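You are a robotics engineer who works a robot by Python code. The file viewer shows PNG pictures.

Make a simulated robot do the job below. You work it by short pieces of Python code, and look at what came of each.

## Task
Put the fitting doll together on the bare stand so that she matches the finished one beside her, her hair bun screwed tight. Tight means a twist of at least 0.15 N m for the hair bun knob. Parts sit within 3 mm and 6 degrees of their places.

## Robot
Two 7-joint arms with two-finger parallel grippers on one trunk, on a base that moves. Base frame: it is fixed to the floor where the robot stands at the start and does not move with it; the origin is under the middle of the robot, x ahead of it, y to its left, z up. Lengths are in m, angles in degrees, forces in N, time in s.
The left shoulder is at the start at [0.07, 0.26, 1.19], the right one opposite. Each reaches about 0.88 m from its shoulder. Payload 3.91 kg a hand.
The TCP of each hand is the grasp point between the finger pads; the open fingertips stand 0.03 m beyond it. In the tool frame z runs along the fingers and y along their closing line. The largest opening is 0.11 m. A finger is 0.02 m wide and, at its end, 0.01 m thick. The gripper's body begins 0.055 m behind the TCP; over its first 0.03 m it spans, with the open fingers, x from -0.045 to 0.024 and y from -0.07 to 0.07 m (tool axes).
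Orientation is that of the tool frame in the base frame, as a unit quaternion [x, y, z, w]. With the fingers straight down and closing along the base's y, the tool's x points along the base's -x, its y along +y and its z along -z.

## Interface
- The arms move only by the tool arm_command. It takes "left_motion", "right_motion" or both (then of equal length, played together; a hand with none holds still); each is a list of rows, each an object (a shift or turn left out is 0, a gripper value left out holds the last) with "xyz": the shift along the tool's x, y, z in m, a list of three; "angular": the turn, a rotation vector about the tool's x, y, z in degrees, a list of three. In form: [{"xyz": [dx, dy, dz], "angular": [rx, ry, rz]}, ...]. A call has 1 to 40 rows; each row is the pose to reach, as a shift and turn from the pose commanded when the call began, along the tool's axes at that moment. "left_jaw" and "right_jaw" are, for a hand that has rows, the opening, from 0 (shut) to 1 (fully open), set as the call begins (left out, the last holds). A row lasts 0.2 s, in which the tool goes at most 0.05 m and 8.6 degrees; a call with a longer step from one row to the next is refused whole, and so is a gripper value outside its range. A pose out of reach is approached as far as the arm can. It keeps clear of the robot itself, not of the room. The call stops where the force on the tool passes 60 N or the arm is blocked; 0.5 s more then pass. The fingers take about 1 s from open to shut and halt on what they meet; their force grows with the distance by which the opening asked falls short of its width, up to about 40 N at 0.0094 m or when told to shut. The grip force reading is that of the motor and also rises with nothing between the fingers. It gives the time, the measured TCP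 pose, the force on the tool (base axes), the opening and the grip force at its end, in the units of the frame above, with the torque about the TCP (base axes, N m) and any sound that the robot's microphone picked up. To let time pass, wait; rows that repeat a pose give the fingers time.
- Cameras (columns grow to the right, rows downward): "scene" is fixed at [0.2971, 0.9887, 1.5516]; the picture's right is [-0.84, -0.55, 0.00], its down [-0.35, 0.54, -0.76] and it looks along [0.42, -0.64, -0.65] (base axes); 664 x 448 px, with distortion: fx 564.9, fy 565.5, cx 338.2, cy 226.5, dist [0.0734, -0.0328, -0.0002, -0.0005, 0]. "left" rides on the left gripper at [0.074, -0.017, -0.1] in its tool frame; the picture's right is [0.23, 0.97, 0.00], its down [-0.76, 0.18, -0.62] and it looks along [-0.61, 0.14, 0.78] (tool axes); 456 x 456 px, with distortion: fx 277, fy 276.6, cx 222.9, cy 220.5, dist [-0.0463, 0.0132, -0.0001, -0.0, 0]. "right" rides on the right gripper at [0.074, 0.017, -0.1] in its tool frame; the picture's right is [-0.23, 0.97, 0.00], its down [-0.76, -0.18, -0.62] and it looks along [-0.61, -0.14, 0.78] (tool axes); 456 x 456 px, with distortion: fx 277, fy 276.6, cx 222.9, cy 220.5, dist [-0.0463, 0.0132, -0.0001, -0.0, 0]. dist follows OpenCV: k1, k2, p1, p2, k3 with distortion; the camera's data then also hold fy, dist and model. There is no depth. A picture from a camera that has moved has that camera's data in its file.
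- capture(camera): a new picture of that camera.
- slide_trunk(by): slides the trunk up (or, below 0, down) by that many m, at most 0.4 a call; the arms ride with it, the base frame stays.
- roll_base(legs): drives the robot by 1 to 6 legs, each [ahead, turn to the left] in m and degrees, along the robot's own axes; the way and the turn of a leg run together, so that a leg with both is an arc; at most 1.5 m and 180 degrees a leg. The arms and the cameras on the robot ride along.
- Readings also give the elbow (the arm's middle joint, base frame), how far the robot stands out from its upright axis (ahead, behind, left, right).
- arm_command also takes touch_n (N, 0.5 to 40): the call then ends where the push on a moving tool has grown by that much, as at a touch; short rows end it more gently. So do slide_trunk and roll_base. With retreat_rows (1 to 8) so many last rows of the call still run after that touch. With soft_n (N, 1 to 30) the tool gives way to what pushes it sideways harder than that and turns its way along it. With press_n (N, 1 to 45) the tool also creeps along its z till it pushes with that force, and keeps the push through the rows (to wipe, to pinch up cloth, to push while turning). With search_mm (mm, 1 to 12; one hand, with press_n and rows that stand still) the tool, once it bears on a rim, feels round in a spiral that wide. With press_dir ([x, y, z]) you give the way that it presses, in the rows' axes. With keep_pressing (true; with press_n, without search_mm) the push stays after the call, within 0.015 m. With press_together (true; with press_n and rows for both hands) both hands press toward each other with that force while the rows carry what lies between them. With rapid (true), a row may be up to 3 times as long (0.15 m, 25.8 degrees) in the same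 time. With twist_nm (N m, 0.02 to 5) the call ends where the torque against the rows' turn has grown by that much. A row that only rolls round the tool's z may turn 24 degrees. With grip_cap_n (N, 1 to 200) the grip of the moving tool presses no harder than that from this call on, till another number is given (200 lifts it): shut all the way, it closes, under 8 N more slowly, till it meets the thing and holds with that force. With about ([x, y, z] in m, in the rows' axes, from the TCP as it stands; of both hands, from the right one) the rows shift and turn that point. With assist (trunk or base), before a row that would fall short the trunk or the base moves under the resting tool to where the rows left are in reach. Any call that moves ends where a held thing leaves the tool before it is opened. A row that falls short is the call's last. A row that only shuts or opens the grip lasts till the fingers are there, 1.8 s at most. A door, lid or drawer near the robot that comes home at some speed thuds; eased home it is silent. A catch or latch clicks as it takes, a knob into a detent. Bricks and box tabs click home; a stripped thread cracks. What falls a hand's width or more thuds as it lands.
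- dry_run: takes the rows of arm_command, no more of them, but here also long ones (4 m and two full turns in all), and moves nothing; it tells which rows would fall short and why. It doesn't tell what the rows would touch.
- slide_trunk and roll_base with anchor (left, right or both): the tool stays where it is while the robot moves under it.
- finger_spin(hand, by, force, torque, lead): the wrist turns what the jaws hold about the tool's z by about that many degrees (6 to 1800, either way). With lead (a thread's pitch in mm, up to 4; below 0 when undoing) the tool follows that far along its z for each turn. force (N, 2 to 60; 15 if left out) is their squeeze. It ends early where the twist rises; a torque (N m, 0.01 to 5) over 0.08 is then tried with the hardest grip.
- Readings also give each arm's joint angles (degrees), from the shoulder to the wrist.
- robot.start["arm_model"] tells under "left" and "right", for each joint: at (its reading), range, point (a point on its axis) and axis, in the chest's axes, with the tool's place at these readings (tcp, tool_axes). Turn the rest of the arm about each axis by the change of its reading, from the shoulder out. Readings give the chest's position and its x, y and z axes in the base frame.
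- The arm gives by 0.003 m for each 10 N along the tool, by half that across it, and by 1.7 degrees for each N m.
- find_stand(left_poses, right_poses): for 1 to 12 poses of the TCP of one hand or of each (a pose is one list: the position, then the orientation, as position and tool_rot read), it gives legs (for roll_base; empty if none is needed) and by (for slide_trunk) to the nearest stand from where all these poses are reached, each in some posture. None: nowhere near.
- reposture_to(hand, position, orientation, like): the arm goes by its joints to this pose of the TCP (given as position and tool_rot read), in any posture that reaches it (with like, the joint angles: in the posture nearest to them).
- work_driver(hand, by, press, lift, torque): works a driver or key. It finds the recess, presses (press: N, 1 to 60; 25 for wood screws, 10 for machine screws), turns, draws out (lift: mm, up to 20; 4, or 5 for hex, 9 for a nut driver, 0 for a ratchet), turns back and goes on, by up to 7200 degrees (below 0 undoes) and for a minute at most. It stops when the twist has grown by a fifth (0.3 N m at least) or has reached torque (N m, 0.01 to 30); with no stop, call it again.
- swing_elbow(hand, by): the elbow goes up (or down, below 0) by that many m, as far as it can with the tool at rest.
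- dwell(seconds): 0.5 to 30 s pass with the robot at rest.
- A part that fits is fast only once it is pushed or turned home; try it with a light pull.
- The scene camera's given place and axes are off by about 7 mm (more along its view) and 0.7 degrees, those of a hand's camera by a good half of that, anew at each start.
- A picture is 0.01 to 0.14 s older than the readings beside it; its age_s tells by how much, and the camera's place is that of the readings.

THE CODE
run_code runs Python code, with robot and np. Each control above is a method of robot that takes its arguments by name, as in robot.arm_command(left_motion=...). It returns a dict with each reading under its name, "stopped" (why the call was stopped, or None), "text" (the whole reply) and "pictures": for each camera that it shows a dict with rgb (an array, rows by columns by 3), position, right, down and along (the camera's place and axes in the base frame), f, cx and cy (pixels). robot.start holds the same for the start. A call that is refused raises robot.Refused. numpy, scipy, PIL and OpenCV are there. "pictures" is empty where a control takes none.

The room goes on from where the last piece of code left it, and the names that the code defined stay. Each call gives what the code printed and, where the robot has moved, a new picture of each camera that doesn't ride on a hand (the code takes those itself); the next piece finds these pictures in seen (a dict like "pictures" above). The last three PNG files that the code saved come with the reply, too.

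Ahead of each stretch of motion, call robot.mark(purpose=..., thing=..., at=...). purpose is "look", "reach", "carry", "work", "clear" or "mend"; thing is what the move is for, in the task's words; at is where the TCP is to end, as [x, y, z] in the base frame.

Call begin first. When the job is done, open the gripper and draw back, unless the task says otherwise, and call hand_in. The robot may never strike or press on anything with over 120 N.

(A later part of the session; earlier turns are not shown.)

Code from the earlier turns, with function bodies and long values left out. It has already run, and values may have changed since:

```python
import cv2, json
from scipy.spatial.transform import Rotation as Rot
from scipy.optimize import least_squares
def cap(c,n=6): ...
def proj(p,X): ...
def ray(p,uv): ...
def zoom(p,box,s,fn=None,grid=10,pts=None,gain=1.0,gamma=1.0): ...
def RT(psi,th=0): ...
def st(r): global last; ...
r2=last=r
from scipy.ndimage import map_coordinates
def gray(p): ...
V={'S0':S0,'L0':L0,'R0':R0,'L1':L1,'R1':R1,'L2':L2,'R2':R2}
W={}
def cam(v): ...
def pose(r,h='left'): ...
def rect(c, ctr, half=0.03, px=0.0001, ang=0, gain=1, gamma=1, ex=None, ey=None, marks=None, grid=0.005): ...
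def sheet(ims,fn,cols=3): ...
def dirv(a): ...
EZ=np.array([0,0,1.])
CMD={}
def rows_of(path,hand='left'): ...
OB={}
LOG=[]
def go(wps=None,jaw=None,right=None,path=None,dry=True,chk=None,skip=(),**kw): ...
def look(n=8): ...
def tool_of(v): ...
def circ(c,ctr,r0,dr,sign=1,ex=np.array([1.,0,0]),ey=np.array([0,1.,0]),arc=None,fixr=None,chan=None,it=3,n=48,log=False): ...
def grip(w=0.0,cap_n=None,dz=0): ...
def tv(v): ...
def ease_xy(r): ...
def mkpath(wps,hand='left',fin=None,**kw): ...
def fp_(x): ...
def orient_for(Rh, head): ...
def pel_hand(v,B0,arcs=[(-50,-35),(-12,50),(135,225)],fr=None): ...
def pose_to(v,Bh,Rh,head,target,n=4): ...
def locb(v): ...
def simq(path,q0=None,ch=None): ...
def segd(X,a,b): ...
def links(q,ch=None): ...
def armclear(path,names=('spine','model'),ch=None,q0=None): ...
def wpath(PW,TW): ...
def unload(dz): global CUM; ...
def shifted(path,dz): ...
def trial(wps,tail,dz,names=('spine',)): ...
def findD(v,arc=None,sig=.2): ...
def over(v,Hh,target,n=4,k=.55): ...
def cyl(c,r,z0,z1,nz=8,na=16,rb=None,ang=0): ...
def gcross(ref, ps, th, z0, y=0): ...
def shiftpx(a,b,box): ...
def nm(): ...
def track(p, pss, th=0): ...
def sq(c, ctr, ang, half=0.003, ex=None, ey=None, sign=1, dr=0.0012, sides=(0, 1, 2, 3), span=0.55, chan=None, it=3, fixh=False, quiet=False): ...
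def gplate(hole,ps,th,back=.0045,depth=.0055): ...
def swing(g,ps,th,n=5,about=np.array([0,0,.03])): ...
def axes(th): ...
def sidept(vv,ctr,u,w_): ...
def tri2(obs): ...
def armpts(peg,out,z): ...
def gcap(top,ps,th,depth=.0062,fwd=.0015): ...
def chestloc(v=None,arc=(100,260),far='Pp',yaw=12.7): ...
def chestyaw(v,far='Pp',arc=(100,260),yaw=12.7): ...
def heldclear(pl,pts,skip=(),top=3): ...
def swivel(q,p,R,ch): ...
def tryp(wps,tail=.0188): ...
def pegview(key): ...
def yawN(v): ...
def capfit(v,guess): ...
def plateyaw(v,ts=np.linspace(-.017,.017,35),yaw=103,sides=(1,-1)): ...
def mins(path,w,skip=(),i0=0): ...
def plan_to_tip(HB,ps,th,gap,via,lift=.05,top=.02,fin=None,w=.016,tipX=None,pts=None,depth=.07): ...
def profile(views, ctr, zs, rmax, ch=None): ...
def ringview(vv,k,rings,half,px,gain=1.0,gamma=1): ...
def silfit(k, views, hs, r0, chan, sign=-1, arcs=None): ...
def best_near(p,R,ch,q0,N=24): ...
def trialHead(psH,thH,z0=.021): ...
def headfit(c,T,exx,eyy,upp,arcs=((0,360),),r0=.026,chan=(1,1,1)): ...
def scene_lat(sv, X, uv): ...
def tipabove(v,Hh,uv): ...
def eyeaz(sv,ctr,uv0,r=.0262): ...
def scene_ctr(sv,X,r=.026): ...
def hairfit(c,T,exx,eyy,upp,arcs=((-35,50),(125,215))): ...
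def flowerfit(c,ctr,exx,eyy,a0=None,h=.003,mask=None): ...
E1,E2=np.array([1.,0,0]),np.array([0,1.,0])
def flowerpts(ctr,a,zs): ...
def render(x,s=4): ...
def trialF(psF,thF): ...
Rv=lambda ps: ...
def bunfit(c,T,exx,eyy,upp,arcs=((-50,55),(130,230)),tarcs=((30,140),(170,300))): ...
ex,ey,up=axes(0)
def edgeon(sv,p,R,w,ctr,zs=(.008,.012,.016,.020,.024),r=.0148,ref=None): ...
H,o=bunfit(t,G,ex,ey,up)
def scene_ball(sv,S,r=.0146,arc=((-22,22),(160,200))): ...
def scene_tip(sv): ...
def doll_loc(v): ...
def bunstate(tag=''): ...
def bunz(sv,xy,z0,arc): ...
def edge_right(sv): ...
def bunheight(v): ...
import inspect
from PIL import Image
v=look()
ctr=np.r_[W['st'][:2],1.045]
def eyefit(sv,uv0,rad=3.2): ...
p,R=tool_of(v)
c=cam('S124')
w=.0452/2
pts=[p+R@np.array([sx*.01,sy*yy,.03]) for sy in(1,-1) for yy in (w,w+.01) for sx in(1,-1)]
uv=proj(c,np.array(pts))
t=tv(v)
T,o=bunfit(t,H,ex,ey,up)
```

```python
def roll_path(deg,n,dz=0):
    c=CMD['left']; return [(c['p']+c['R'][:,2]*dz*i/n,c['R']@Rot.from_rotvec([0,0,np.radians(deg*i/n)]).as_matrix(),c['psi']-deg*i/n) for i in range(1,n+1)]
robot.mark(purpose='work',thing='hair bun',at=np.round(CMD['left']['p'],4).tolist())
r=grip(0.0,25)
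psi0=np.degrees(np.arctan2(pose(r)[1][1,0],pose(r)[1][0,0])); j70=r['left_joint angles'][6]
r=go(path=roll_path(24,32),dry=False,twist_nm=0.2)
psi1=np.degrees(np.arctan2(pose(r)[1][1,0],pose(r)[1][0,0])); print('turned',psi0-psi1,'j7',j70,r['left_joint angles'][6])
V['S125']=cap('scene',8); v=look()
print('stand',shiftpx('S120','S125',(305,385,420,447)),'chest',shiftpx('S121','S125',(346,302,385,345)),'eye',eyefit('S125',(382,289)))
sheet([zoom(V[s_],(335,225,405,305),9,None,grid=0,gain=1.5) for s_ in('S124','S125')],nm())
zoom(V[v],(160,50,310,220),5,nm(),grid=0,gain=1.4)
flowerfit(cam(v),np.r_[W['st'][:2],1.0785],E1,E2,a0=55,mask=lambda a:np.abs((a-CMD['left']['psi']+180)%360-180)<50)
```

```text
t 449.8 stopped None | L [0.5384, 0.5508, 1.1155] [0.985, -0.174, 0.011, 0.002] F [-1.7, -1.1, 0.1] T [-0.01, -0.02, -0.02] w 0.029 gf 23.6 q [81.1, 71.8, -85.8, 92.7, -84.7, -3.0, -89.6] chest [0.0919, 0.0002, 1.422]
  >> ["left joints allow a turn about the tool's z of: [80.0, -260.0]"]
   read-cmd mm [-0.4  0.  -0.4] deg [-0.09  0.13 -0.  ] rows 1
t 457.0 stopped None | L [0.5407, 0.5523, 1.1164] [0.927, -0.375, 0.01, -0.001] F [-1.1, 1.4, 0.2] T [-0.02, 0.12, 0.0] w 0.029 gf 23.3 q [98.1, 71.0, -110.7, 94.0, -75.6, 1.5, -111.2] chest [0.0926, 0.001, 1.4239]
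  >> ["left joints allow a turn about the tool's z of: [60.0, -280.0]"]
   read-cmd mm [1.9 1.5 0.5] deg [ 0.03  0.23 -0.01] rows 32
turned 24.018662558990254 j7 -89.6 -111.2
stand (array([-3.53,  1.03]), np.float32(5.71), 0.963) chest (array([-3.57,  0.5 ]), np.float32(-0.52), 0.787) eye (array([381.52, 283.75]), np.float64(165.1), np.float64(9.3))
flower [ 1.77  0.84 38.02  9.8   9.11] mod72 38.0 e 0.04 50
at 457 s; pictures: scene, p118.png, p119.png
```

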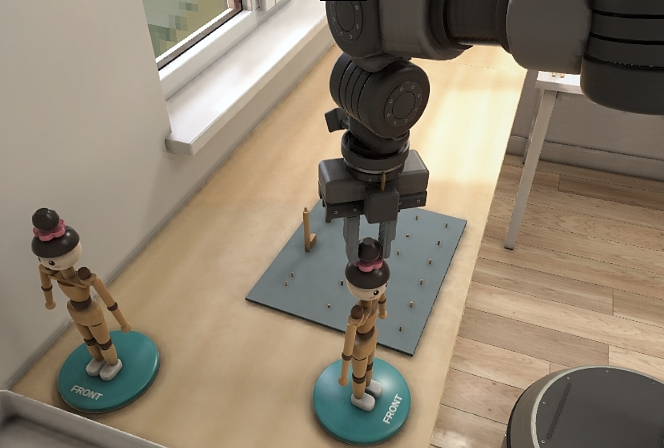

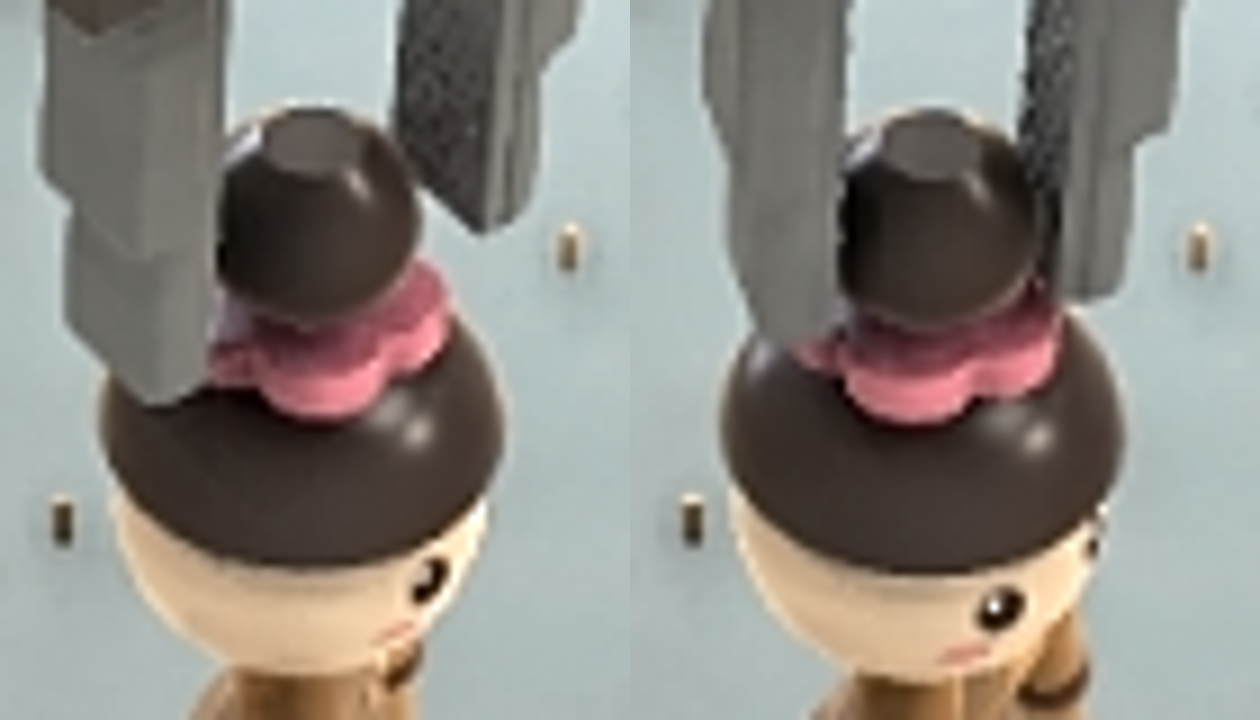

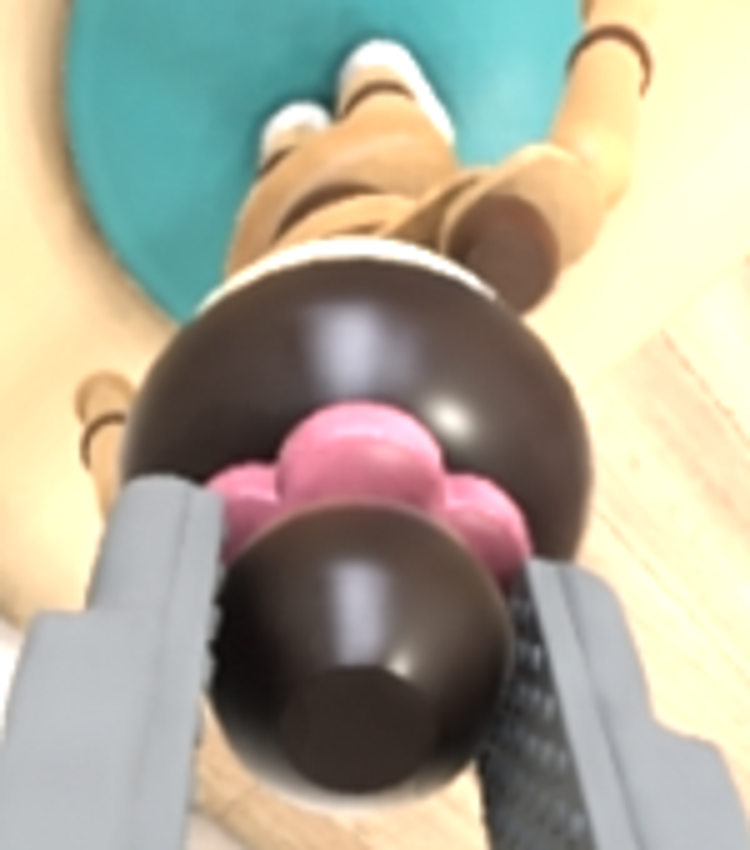

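```python
print({k:np.round(W[k],4) for k in W if k in('st','disc','hairD')})
sheet([zoom(V[s_],(305,225,420,447),5,None,grid=0,gain=1.3) for s_ in('S123','S124','S125')],nm())
Image.fromarray(V[v]['rgb']).resize((912,912),Image.LANCZOS).save(nm())
```

```text
{'st': array([0.5402, 0.552 , 1.096 ]), 'disc': array([0.5404, 0.5519, 0.7925]), 'hairD': array([0.5402, 0.552 , 1.0595])}
at 457 s; pictures: p120.png, p121.png
```

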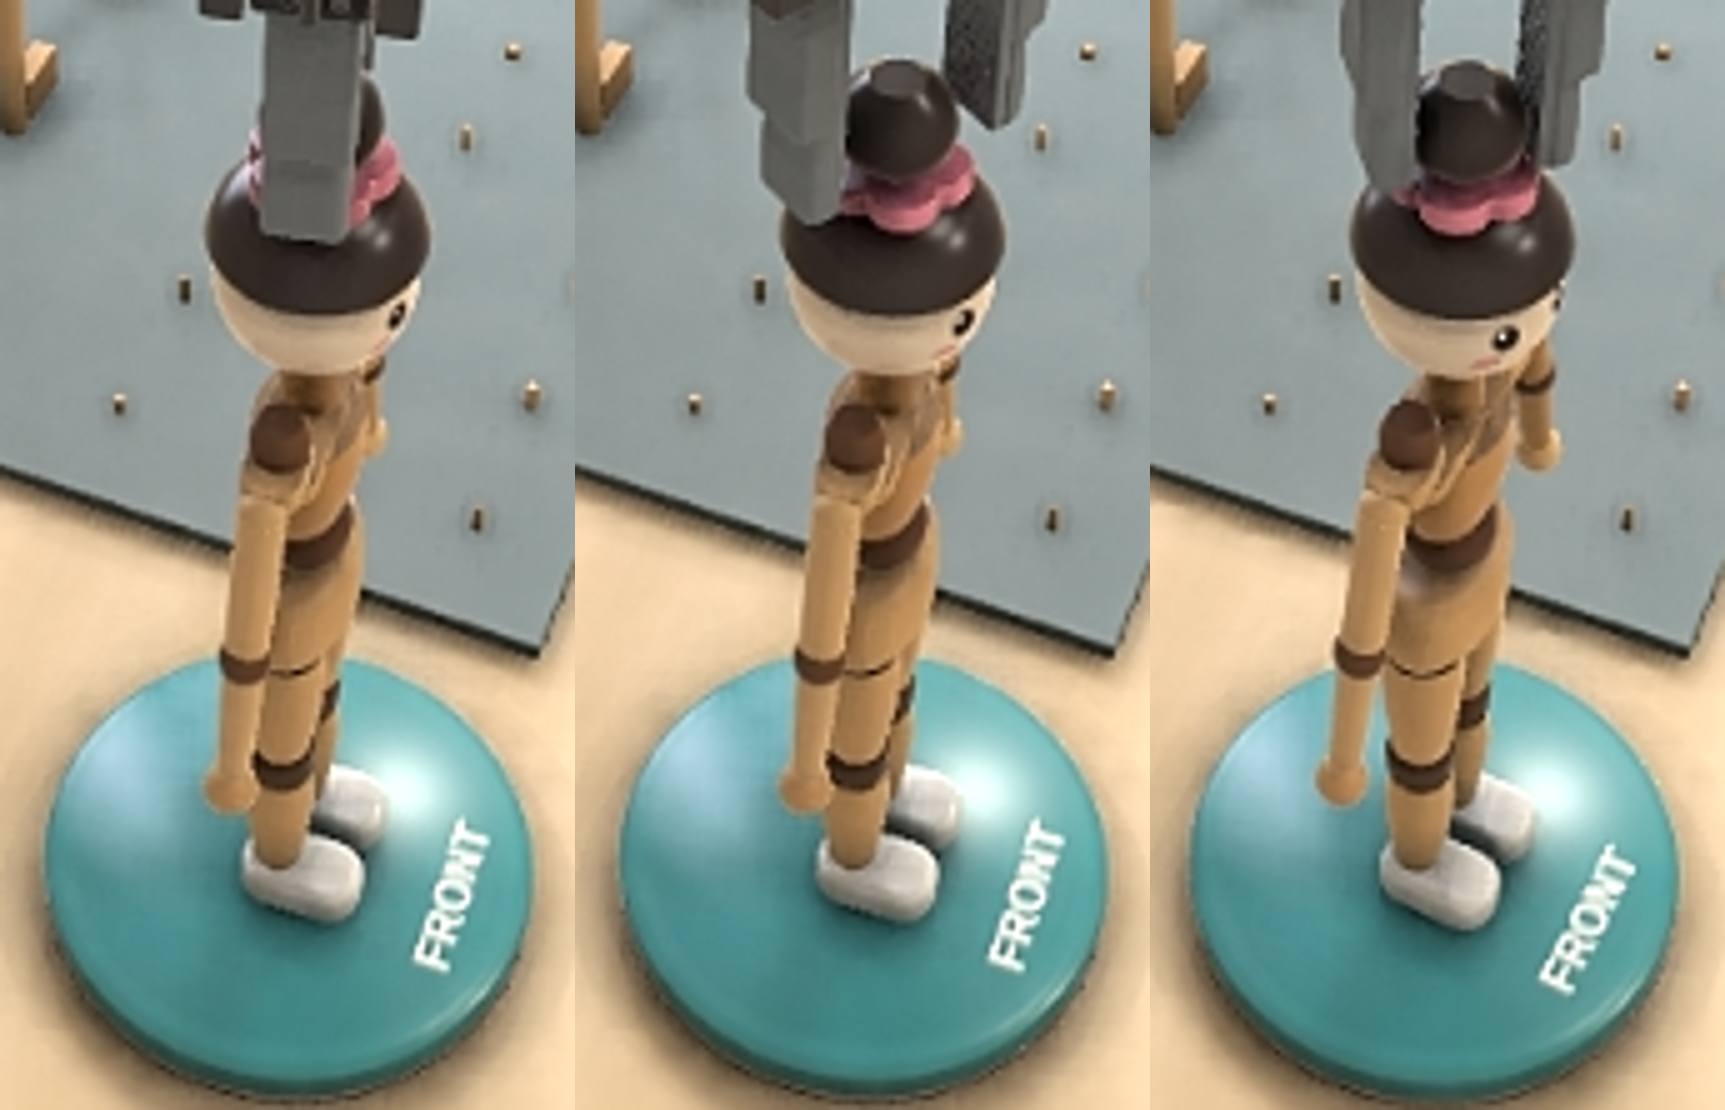

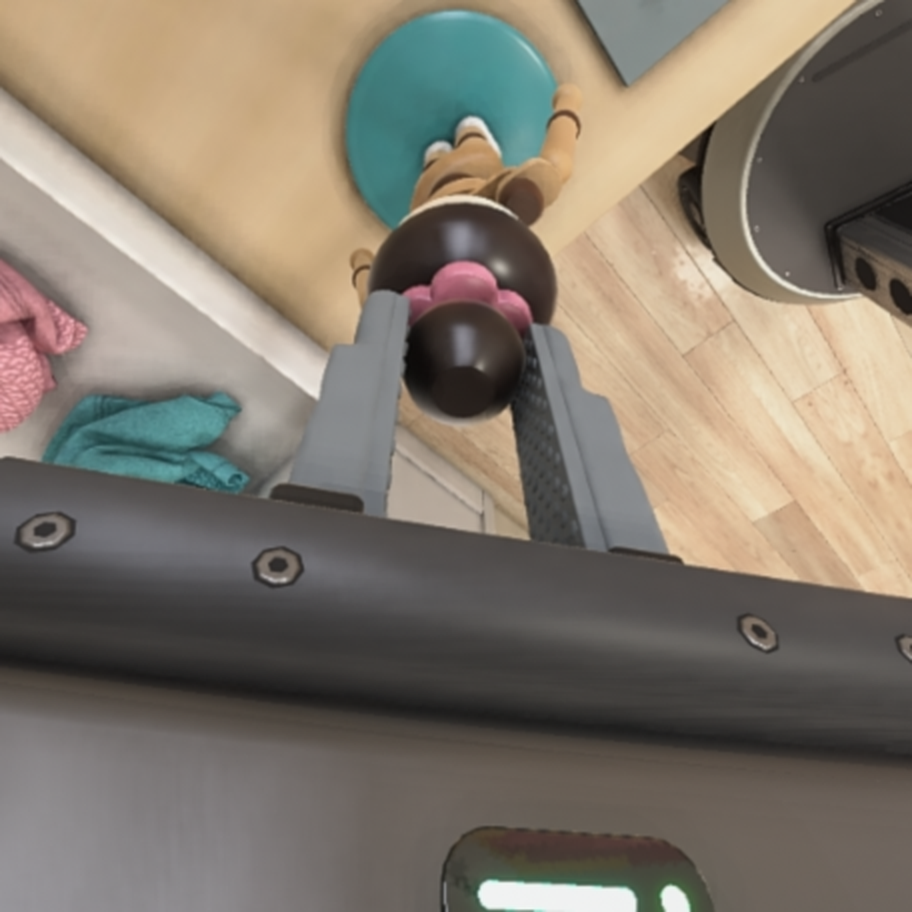

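```python
def hit(c,uv,z):
    d=ray(c,np.array(uv,float)); return c['position']+d*(z-c['position'][2])/d[2]
def disc_ctr(sv,X0=None):
    c=cam(sv); X=W['disc'] if X0 is None else X0
    for dr in (.005,.002): X,r_,e=circ(c,X,.0745,dr,sign=1,chan=[1,-.5,-.5],arc=[(170,270),(-20,40)],n=120)
    return X,r_,e
def textyaw(sv,ref='S120',zt=.7955,ctr=None):
    # turn of the FRONT label against the reference picture
    a0=np.radians(193.2); er=dirv(193.2); et=dirv(193.2+90); C0=np.r_[W0['disc'][:2],zt]
    u,w_=np.meshgrid(np.arange(.034,.066,.0005),np.arange(-.032,.032,.0005)); P=u.reshape(-1,1)*er+w_.reshape(-1,1)*et
    def smp(s,Q): 
        uv=proj(cam(s),Q); return map_coordinates(cv2.GaussianBlur(V[s]['f32'][...,0].astype(np.float32),(0,0),.8),[uv[:,1],uv[:,0]],order=1,mode='nearest')
    A=smp(ref,C0+P); A=(A-A.mean())/A.std()
    def f(x):
        B=smp(sv,C0+np.r_[x[1:]*1e-3,0]+P@Rot.from_euler('z',x[0],degrees=True).as_matrix().T); return (B-B.mean())/B.std()-A
    g=min(np.arange(-40,40,1.),key=lambda a:(f(np.array([a,0,0]))**2).sum())
    s=least_squares(f,[g,0,0],diff_step=None,x_scale=[1,1,1],jac=lambda x:np.stack([(f(x+d)-f(x-d))/.2 for d in np.eye(3)*.1],1)); return np.round(s.x,2),round(float(np.sqrt(np.mean(s.fun**2))),2)
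W0={k:np.array(W[k]) for k in ('st','disc','hairD')}
for s_ in ('S120','S124','S125'):
    X,r_,e=disc_ctr(s_); print(s_,'disc',np.round((X-W0['disc'])*1e3,2),round(r_*1e3,2),round(e,2),'label',textyaw(s_), 'head',scene_ctr(s_,np.r_[W['st'][:2],1.045])[1:])
print(eyefit('S125',(375.5,292.5)))
# hands of the doll (ball ends), from the pictures
for s_,hs in (('S124',[(350.5,382.5),(379,312)]),('S125',[(343,381),(382.5,315)])):
    print(s_,[np.round(hit(cam(s_),h,zz)-W0['st'],4) for h in hs for zz in (.885,)])
print([ (k,np.round(OB[k].min(0),4),np.round(OB[k].max(0),4)) for k in ('armN','armP','capN','capP','chestD','hips','waistb','neckD','headD','hairD')])
```

```text
S120 disc [0.22 0.07 0.  ] 74.8 0.09 label (array([0., 0., 0.]), 0.0) head (np.float64(0.61), np.float64(-0.26), np.float64(0.13))
S124 disc [0.25 0.18 0.  ] 74.8 0.09 label (array([-0.05,  0.09,  0.03]), 0.02) head (np.float64(0.52), np.float64(-0.25), np.float64(0.1))
S125 disc [0.78 2.08 0.  ] 74.84 0.1 label (array([-8.4 ,  0.73,  1.81]), 0.19) head (np.float64(-1.09), np.float64(-0.92), np.float64(0.15))
(array([375.91, 292.47]), np.float64(144.6), np.float64(0.5))
S124 [array([-0.0062,  0.0461, -0.211 ]), array([ 0.0242, -0.0855, -0.211 ])]
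S125 [array([ 0.0038,  0.0497, -0.211 ]), array([ 0.0167, -0.0832, -0.211 ])]
[('armN', array([0.5384, 0.481 , 0.9094]), array([0.5621, 0.5337, 1.0054])), ('armP', array([0.5183, 0.5704, 0.9094]), array([0.5421, 0.623 , 1.0054])), ('capN', array([0.5385, 0.5171, 1.005 ]), array([0.5541, 0.5327, 1.016 ])), ('capP', array([0.5263, 0.5706, 1.005 ]), array([0.5419, 0.5862, 1.016 ])), ('chestD', array([0.5232, 0.5177, 0.956 ]), array([0.5575, 0.5865, 1.013 ])), ('hips', array([0.522 , 0.5264, 0.91  ]), array([0.5586, 0.5778, 0.94  ])), ('waistb', array([0.5273, 0.5391, 0.94  ]), array([0.5533, 0.5651, 0.956 ])), ('neckD', array([0.5322, 0.544 , 0.998 ]), array([0.5482, 0.56  , 1.02  ])), ('headD', array([0.5142, 0.526 , 1.021 ]), array([0.5661, 0.5779, 1.057 ])), ('hairD', array([0.5122, 0.524 , 1.0573]), array([0.5682, 0.58  , 1.0772]))]
at 457 s; pictures: none, as the robot has not moved
```

```python
robot.mark(purpose='work',thing='hair bun',at=np.round(pose(last)[0],4).tolist())
c_=CMD['left']; path=[(c_['p'],c_['R'],c_['psi'])]*5+roll_path(18,30)
psi0=np.degrees(np.arctan2(pose(last)[1][1,0],pose(last)[1][0,0]))
r=go(path=path,dry=False,jaw=0.0,grip_cap_n=38,press_n=15,twist_nm=0.24)
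print(r['text'])
psi1=np.degrees(np.arctan2(pose(r)[1][1,0],pose(r)[1][0,0])); print('turned',psi0-psi1); CMD['left']['psi']=psi1
V['S126']=cap('scene',8); v=look()
X,r_,e=disc_ctr('S126'); print('disc',np.round((X-W0['disc'])*1e3,2),'label',textyaw('S126'))
sheet([zoom(V[s_],(305,225,420,447),5,None,grid=0,gain=1.3) for s_ in('S124','S125','S126')],nm())
Image.fromarray(V[v]['rgb']).resize((912,912),Image.LANCZOS).save(nm())
```

```text
t 464.4 stopped None | L [0.5409, 0.5518, 1.1144] [0.857, -0.515, 0.01, -0.005] F [-0.6, 5.4, 13.4] T [0.15, -0.03, 0.07] w 0.0285 gf 38.4 q [98.0, 70.8, -111.0, 93.7, -75.1, 1.4, -129.1] chest [0.0914, -0.0005, 1.4243]
  >> ["left joints allow a turn about the tool's z of: [40.0, -300.0]"]
   read-cmd mm [0. 0. 0.] deg [0. 0. 0.] rows 35
time_s: 464.4
left_position: [0.5409, 0.5518, 1.1144]
left_tool_rot: [0.857, -0.515, 0.01, -0.005]
left_wrist_force: [-0.6, 5.4, 13.4]
left_ft_torque: [0.15, -0.03, 0.07]
left_grip_width: 0.0285
left_gripper_force: 38.4
left_joint angles: [98.0, 70.8, -111.0, 93.7, -75.1, 1.4, -129.1]
left_elbow: [0.3111, 0.6062, 1.439]
right_position: [0.4556, -0.221, 1.3162]
right_tool_rot: [0.26, 0.966, -0.001, 0.001]
right_wrist_force: [0.2, -0.2, -0.5]
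right_ft_torque: [0.03, 0.04, 0.04]
right_grip_width: 0.11
right_gripper_force: 0.1
right_joint angles: [130.9, 35.5, -106.6, 139.5, -69.7, 27.3, -135.9]
right_elbow: [0.4105, -0.4577, 1.6297]
left joints allow a turn about the tool's z of: [40.0, -300.0]
trunk travel left (down, up): [-0.932, 0.008]
robot x, y, heading: [0.091, 0.0052, 0.1]
stands out: [0.521, 0.284, 0.677, 0.529]
chest position: [0.0914, -0.0005, 1.4243]
chest axes: [[1.0, -0.0004, 0.0011], [0.0004, 1.0, 0.0003], [-0.0011, -0.0003, 1.0]]
turned 17.958160745783495
disc [1.5  1.92 0.  ] label (array([-8.8 ,  1.36,  1.79]), 0.2)
at 464 s; pictures: scene, p122.png, p123.png
```

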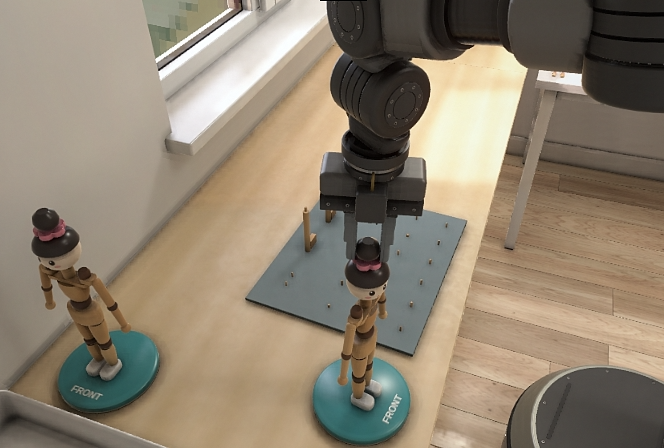

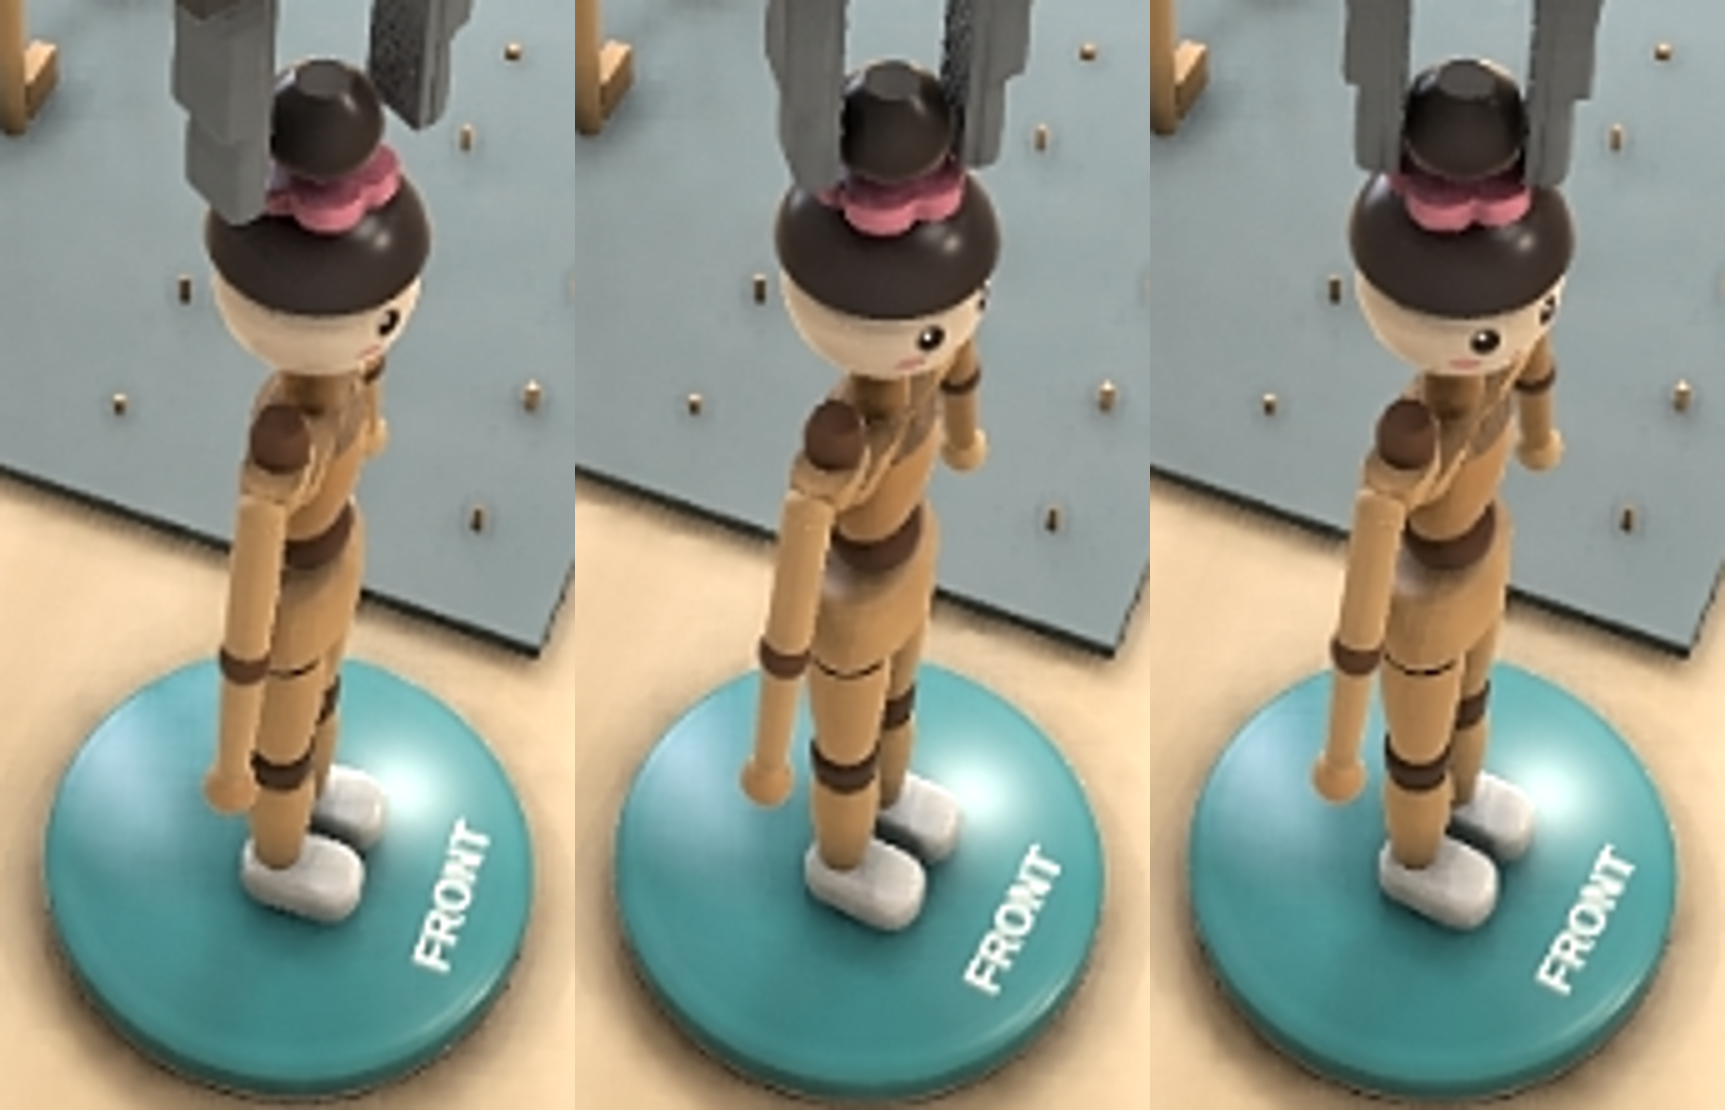

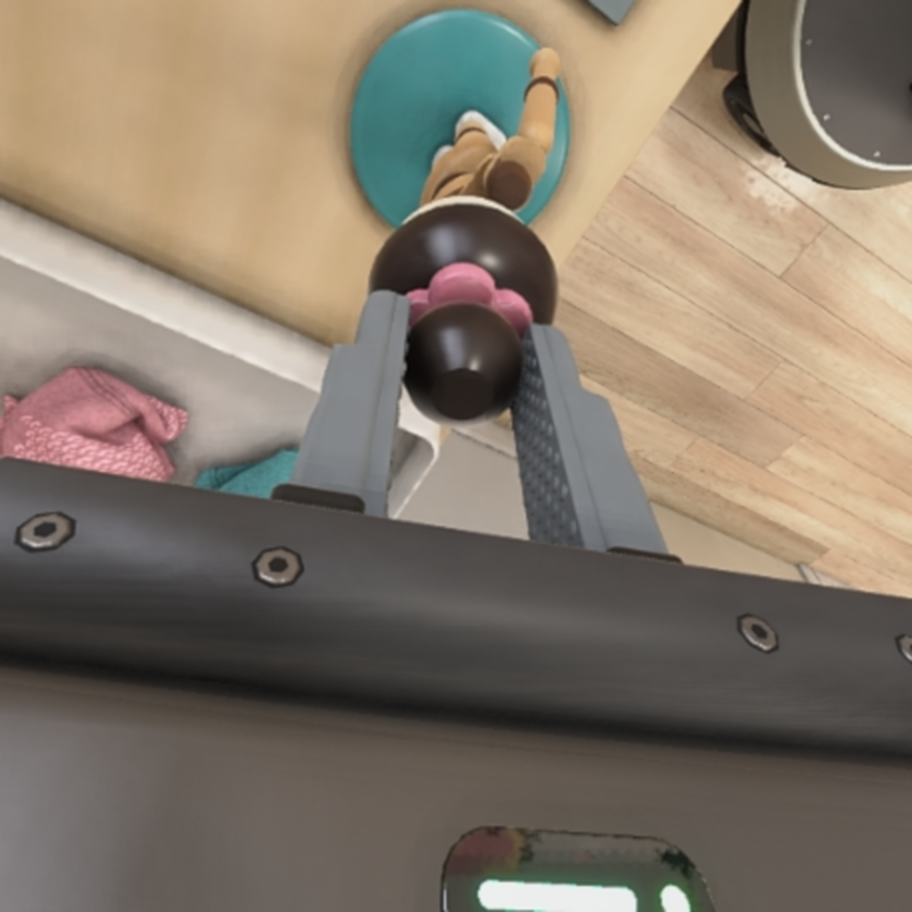

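```python
print(V[v]['read'])
r=robot.dwell(seconds=0.5); st(r); print(r['left_mean force'])
print('head',scene_ctr('S126',np.r_[W['st'][:2],1.045])[1:])
```

```text
{'stopped': None, 'taken': ''}
t 464.9 stopped None | L [0.5411, 0.5515, 1.1144] [0.857, -0.516, 0.01, -0.005] F [0.6, 5.1, 13.7] T [0.14, -0.09, 0.03] w 0.0285 gf 39.2 q [98.0, 70.7, -111.0, 93.7, -75.2, 1.4, -129.3] chest [0.0915, -0.0005, 1.4243]
[-0.63, 5.21, 13.53]
head (np.float64(-1.08), np.float64(-0.82), np.float64(0.26))
at 465 s; pictures: scene
```

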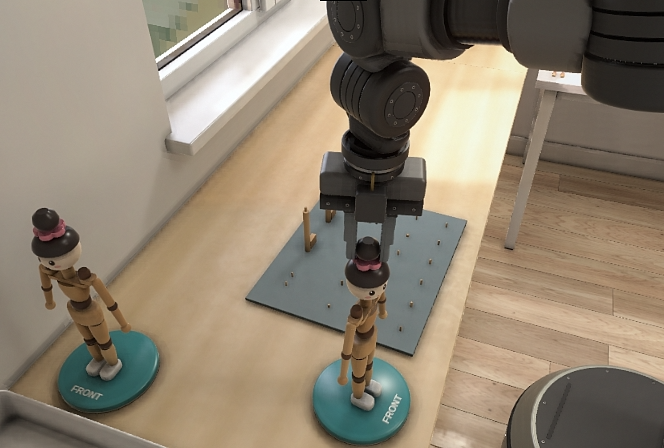

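```python
robot.mark(purpose='work',thing='hair bun',at=np.round(pose(last)[0],4).tolist())
path=[(p_+np.array([0,.0006,0])*min(1,(i+1)/4),R_,ps_) for i,(p_,R_,ps_) in enumerate(roll_path(35,35))]
psi0=np.degrees(np.arctan2(pose(last)[1][1,0],pose(last)[1][0,0]))
r=go(path=path,dry=False,press_n=15,twist_nm=0.2)
psi1=np.degrees(np.arctan2(pose(r)[1][1,0],pose(r)[1][0,0])); print('turned',psi0-psi1,psi1); CMD['left']['psi']=psi1
V['S127']=cap('scene',8); v=look()
X,r_,e=disc_ctr('S127'); print('disc',np.round((X-W0['disc'])*1e3,2),'label',textyaw('S127'))
sheet([zoom(V[s_],(305,225,420,447),5,None,grid=0,gain=1.3) for s_ in('S126','S127')],nm())
Image.fromarray(V[v]['rgb']).resize((912,912),Image.LANCZOS).save(nm())
```

```text
t 468.4 stopped stopped in row 9 (left hand): the torque grew by the amount asked; the commanded pose is now the measured one | L [0.5413, 0.5514, 1.1147] [0.821, -0.571, 0.012, -0.002] F [-1.8, 1.1, 2.2] T [0.01, -0.01, -0.05] w 0.0285 gf 39.4 q [98.1, 71.0, -111.0, 93.5, -75.1, 1.8, -137.1] chest [0.0915, 0.0001, 1.424]
  >> ["left joints allow a turn about the tool's z of: [30.0, -310.0]", 'stopped in row 9 (left hand): the torque grew by the amount asked; the commanded pose is now the measured one']
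   read-cmd mm [0. 0. 0.] deg [0. 0. 0.] rows 35
turned 7.534390374544941 -69.6451854113083
disc [1.69 1.76 0.  ] label (array([-8.94,  1.59,  1.66]), 0.2)
at 468 s; pictures: scene, p124.png, p125.png
```

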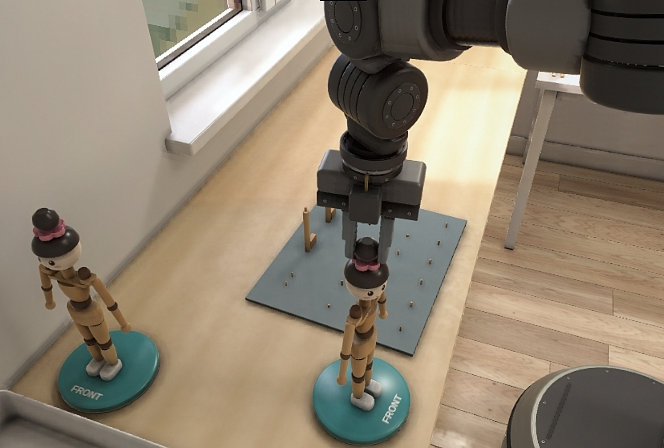

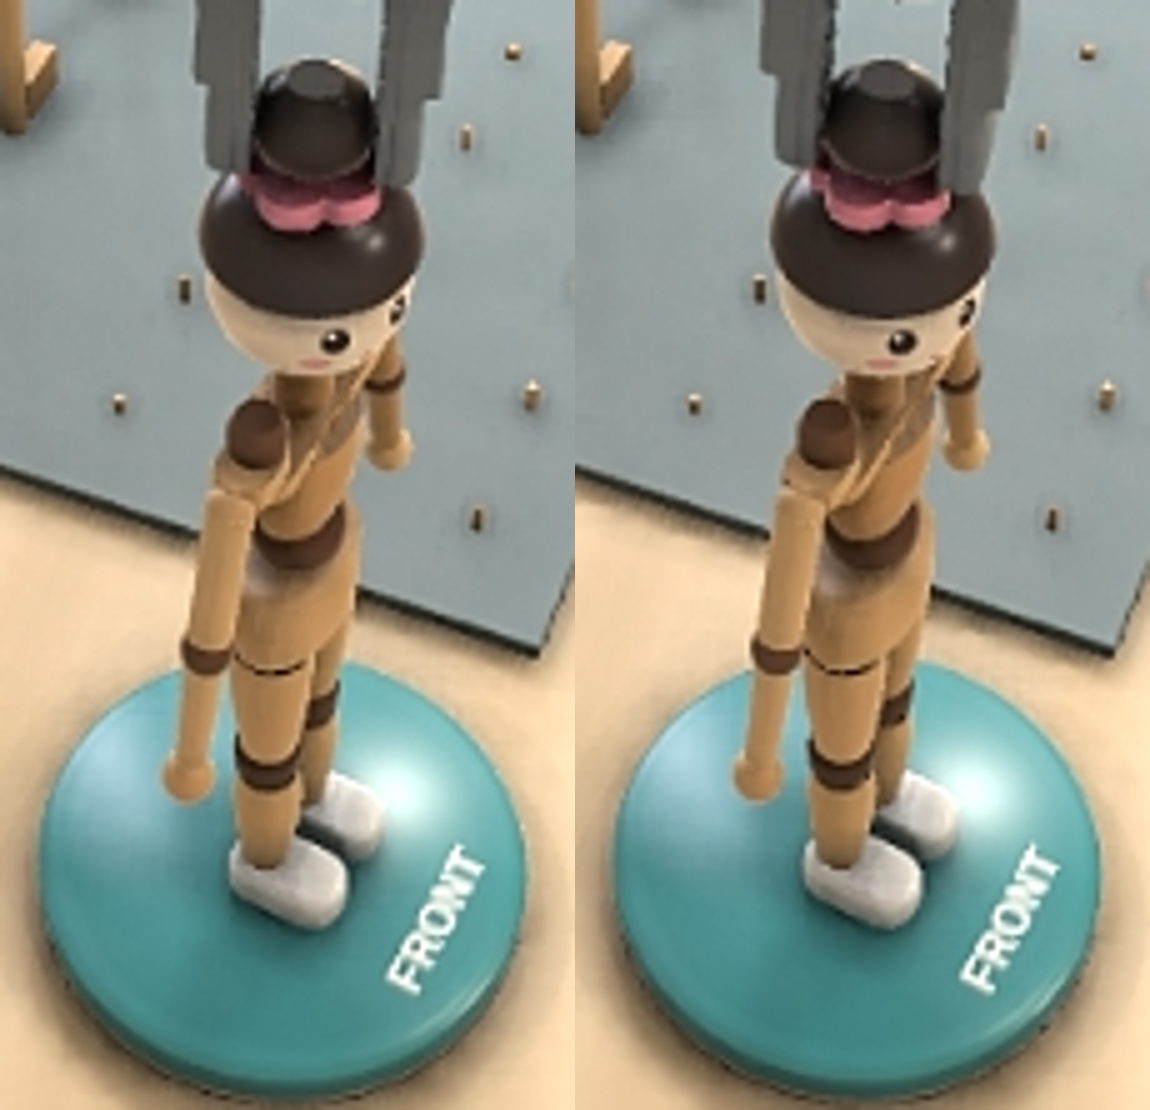

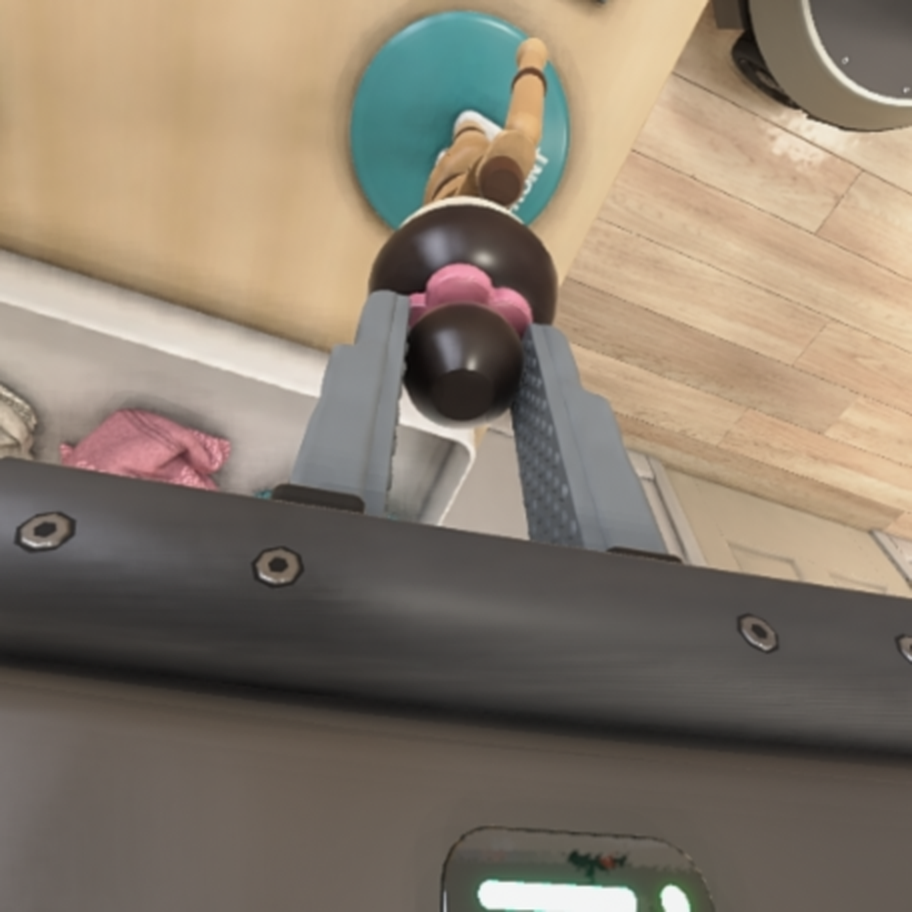

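```python
DX=np.array([.00155,.00168,0])
for k in W0: W[k]=W0[k]+DX
FR=193.2-8.94
ctr=np.r_[W['st'][:2],1.045]
print('head centre check',scene_ctr('S127',ctr)[1:])
print(eyefit('S127',(370,293)),eyefit('S127',(383,287),2.6))
print('S126',eyefit('S126',(371.5,293)))
ctr=np.r_[W0['st'][:2],1.045]; print('S120',eyefit('S120',(384,288)))
ctr=np.r_[0.9086,0.7264,1.045]; print('model',eyefit('S127',(51.5,262.5)),scene_ctr('S127',ctr)[1:])
ctr=np.r_[W['st'][:2],1.045]
doll_loc(v)
fl=lambda vv,a0:flowerfit(cam(vv),np.r_[W['st'][:2],1.0785],E1,E2,a0=a0,mask=lambda a:np.abs((a-V[vv]['cmd']['psi']+180)%360-180)<50)
fl(v,10)
p,R=tool_of(v); print(np.round(p,4),np.round(R[:,2],4),np.round(R.T@(np.r_[W['st'][:2],1.0962]-p)*1e3,2))
sheet([rect(cam(s_),np.r_[W_[:2],1.0853],half=.03,px=.0001,gain=1.5) for s_,W_ in (('S127',W['st']),('S127',np.array([.9086,.7264])),(v,W['st']))],nm())
zoom(V['S127'],(335,225,405,305),12,nm(),gain=1.4)
```

```text
head centre check (np.float64(0.2), np.float64(-0.48), np.float64(0.23))
(array([370.09, 293.26]), np.float64(133.1), np.float64(1.2)) (array([383.05, 287.09]), np.float64(176.4), np.float64(1.3))
S126 (array([371.95, 293.02]), np.float64(138.3), np.float64(1.0))
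S120 (array([383.98, 287.81]), np.float64(172.5), np.float64(0.9))
model (array([ 51.86, 262.89]), np.float64(127.9), np.float64(1.4)) (np.float64(0.87), np.float64(0.65), np.float64(0.15))
disc L126 33 [0.11 0.7  0.  ] r 74.67 e 0.08
hair rim [ 0.77 -0.74  0.  ] 27.71 0.07
loc L126 [-0.46 -0.23  0.75 -0.04 -0.03  0.  ] {'disc': [-0.0, -0.3], 'hairD': [0.1, 0.6]}
flower [ 0.39  0.24 19.61  9.96  9.13] mod72 19.6 e 0.04 50
[0.5418 0.5543 1.1157] [ 0.0245 -0.0111 -0.9996] [ 0.23  0.68 19.46]
at 468 s; pictures: p126.png, p127.png
```

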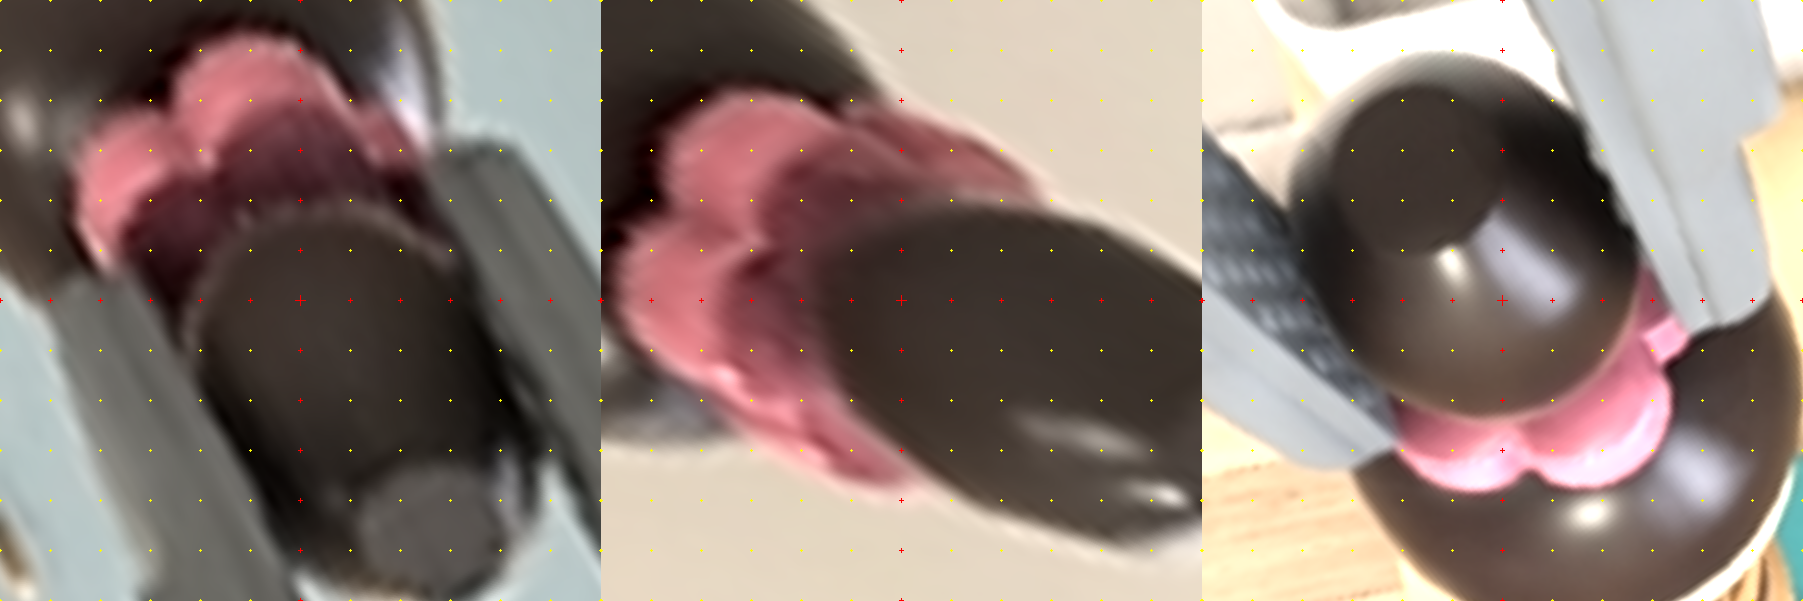

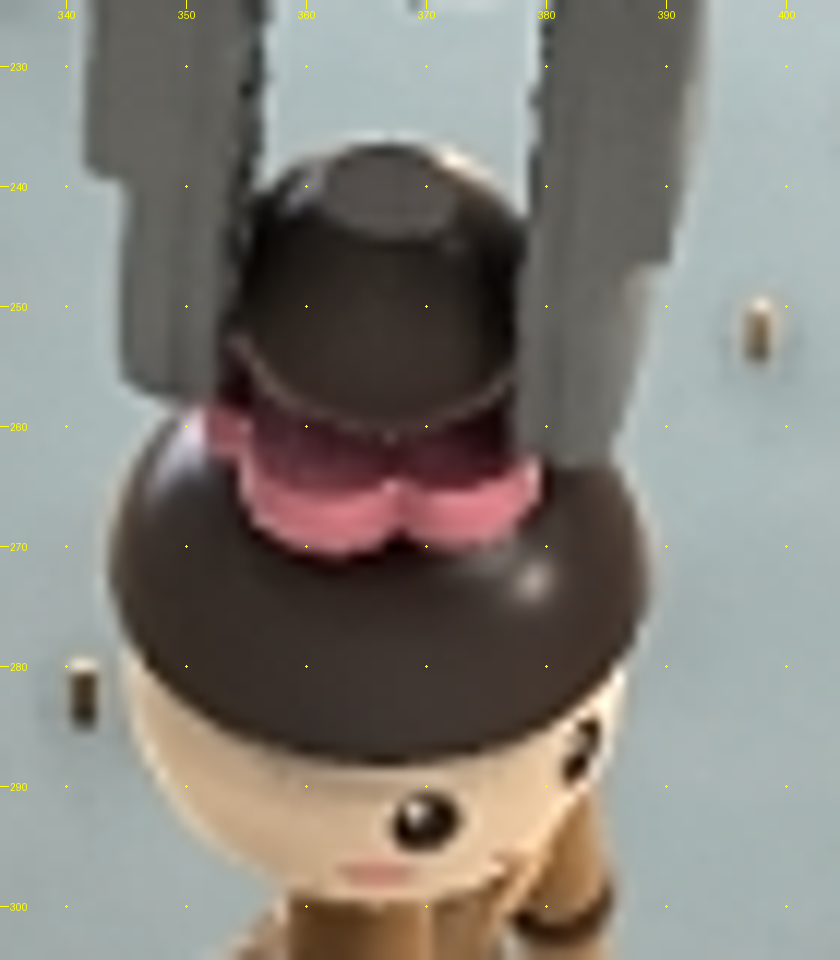

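```python
print([(r_['time_s'],r_['left_grip_width'],r_['left_gripper_force']) for r_ in LOG if 270<r_['time_s']<325])
h=OB['hairD']; rr=np.linalg.norm(h[:,:2]-W0['st'][:2],axis=1); print(sorted(set(zip(np.round(rr*1e3,0),np.round(h[:,2],4))))[::2])
def hands(sv,uvs,axis):
    c=cam(sv); out=[]
    for uv in uvs:
        S=hit(c,uv,.915); d=S-c['position']; d/=np.linalg.norm(d); e1=np.cross(d,EZ); e1/=np.linalg.norm(e1); e2=np.cross(e1,d)
        S2,r2,e=circ(c,S,.0072,.002,sign=0,ex=e1,ey=e2,arc=[(170,300)] if uv[0]<360 else [(240,370)],chan=[1,0,-1],n=120,fixr=.0072); out.append(proj(c,S2))
    zs=np.arange(.89,.94,.0005); z=zs[np.argmin([np.linalg.norm((hit(c,out[0],z)+hit(c,out[1],z))[:2]/2-axis[:2]) for z in zs])]
    A,B=hit(c,out[0],z),hit(c,out[1],z); d=A-B
    print(sv,np.round(out,1).tolist(),'z %.4f'%z,'mid',np.round(((A+B)/2-axis)[:2]*1e3,1),'span %.1f'%(np.linalg.norm(d)*1e3),'yaw %.1f'%np.degrees(np.arctan2(d[1],d[0])))
hands('S125',[(343,381),(382.5,315)],W0['st']+[.0007,.0018,0]); hands('S126',[(342.5,380.5),(382.5,315)],W0['st']+[.0014,.0018,0]); hands('S127',[(341.5,380),(383,315)],W['st'])
t=tv(v); T,o=bunfit(t,np.array([.0003,.0002,.0065]),ex,ey,up); print('bun top in tool',np.round(T*1e3,2))
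sheet([rect(cam('S127'),np.r_[W['st'][:2],z_],half=.08,px=.00025,gain=1.3,ang=FR-90,grid=.01) for z_ in (.915,1.010)]+[rect(cam(v),np.r_[W['st'][:2],.915],half=.08,px=.00025,gain=1.3,ang=FR-90,grid=.01)],nm())
```

```text
[(271.8, 0.0142, 17.8), (275.9, 0.0142, 17.9), (276.6, 0.0244, 0.1), (280.3, 0.0656, 0.3), (281.2, 0.0656, 0.1), (282.7, 0.0491, 19.5), (286.2, 0.0491, 19.3), (288.2, 0.0491, 19.8), (291.5, 0.0491, 19.5), (292.2, 0.0491, 19.3), (292.7, 0.0662, 0.0), (296.6, 0.069, 0.2), (297.8, 0.069, 0.0), (298.7, 0.054, 17.3), (299.7, 0.0541, 16.5), (303.2, 0.0541, 17.0), (305.1, 0.0541, 16.9), (306.9, 0.0541, 17.1), (307.9, 0.0541, 17.2), (308.6, 0.0683, 0.0), (311.8, 0.0683, 0.1), (313.1, 0.0469, 0.0), (313.8, 0.0354, 15.5), (316.9, 0.035, 20.1), (318.5, 0.035, 19.0), (319.7, 0.035, 18.9), (320.8, 0.035, 18.9), (322.2, 0.035, 19.2), (322.8, 0.046, 0.1)]
[(np.float64(5.0), np.float64(1.0772)), (np.float64(18.0), np.float64(1.0725)), (np.float64(26.0), np.float64(1.0665)), (np.float64(28.0), np.float64(1.0573))]
S125 [[343.1, 380.0], [381.9, 313.9]] z 0.9140 mid [-0.2 -0.2] span 127.9 yaw 96.0
S126 [[342.4, 379.6], [382.0, 313.7]] z 0.9140 mid [-0.3 -0.3] span 128.0 yaw 95.5
S127 [[341.5, 379.2], [382.3, 313.8]] z 0.9140 mid [-0.1 -0.2] span 128.2 yaw 94.7
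top r 7.05 e 0.04; ball r 14.88 e 0.08; centre offset ahead -0.69 left -0.27
bun top in tool [ 0.25 -0.02  6.5 ]
at 468 s; pictures: p128.png
```

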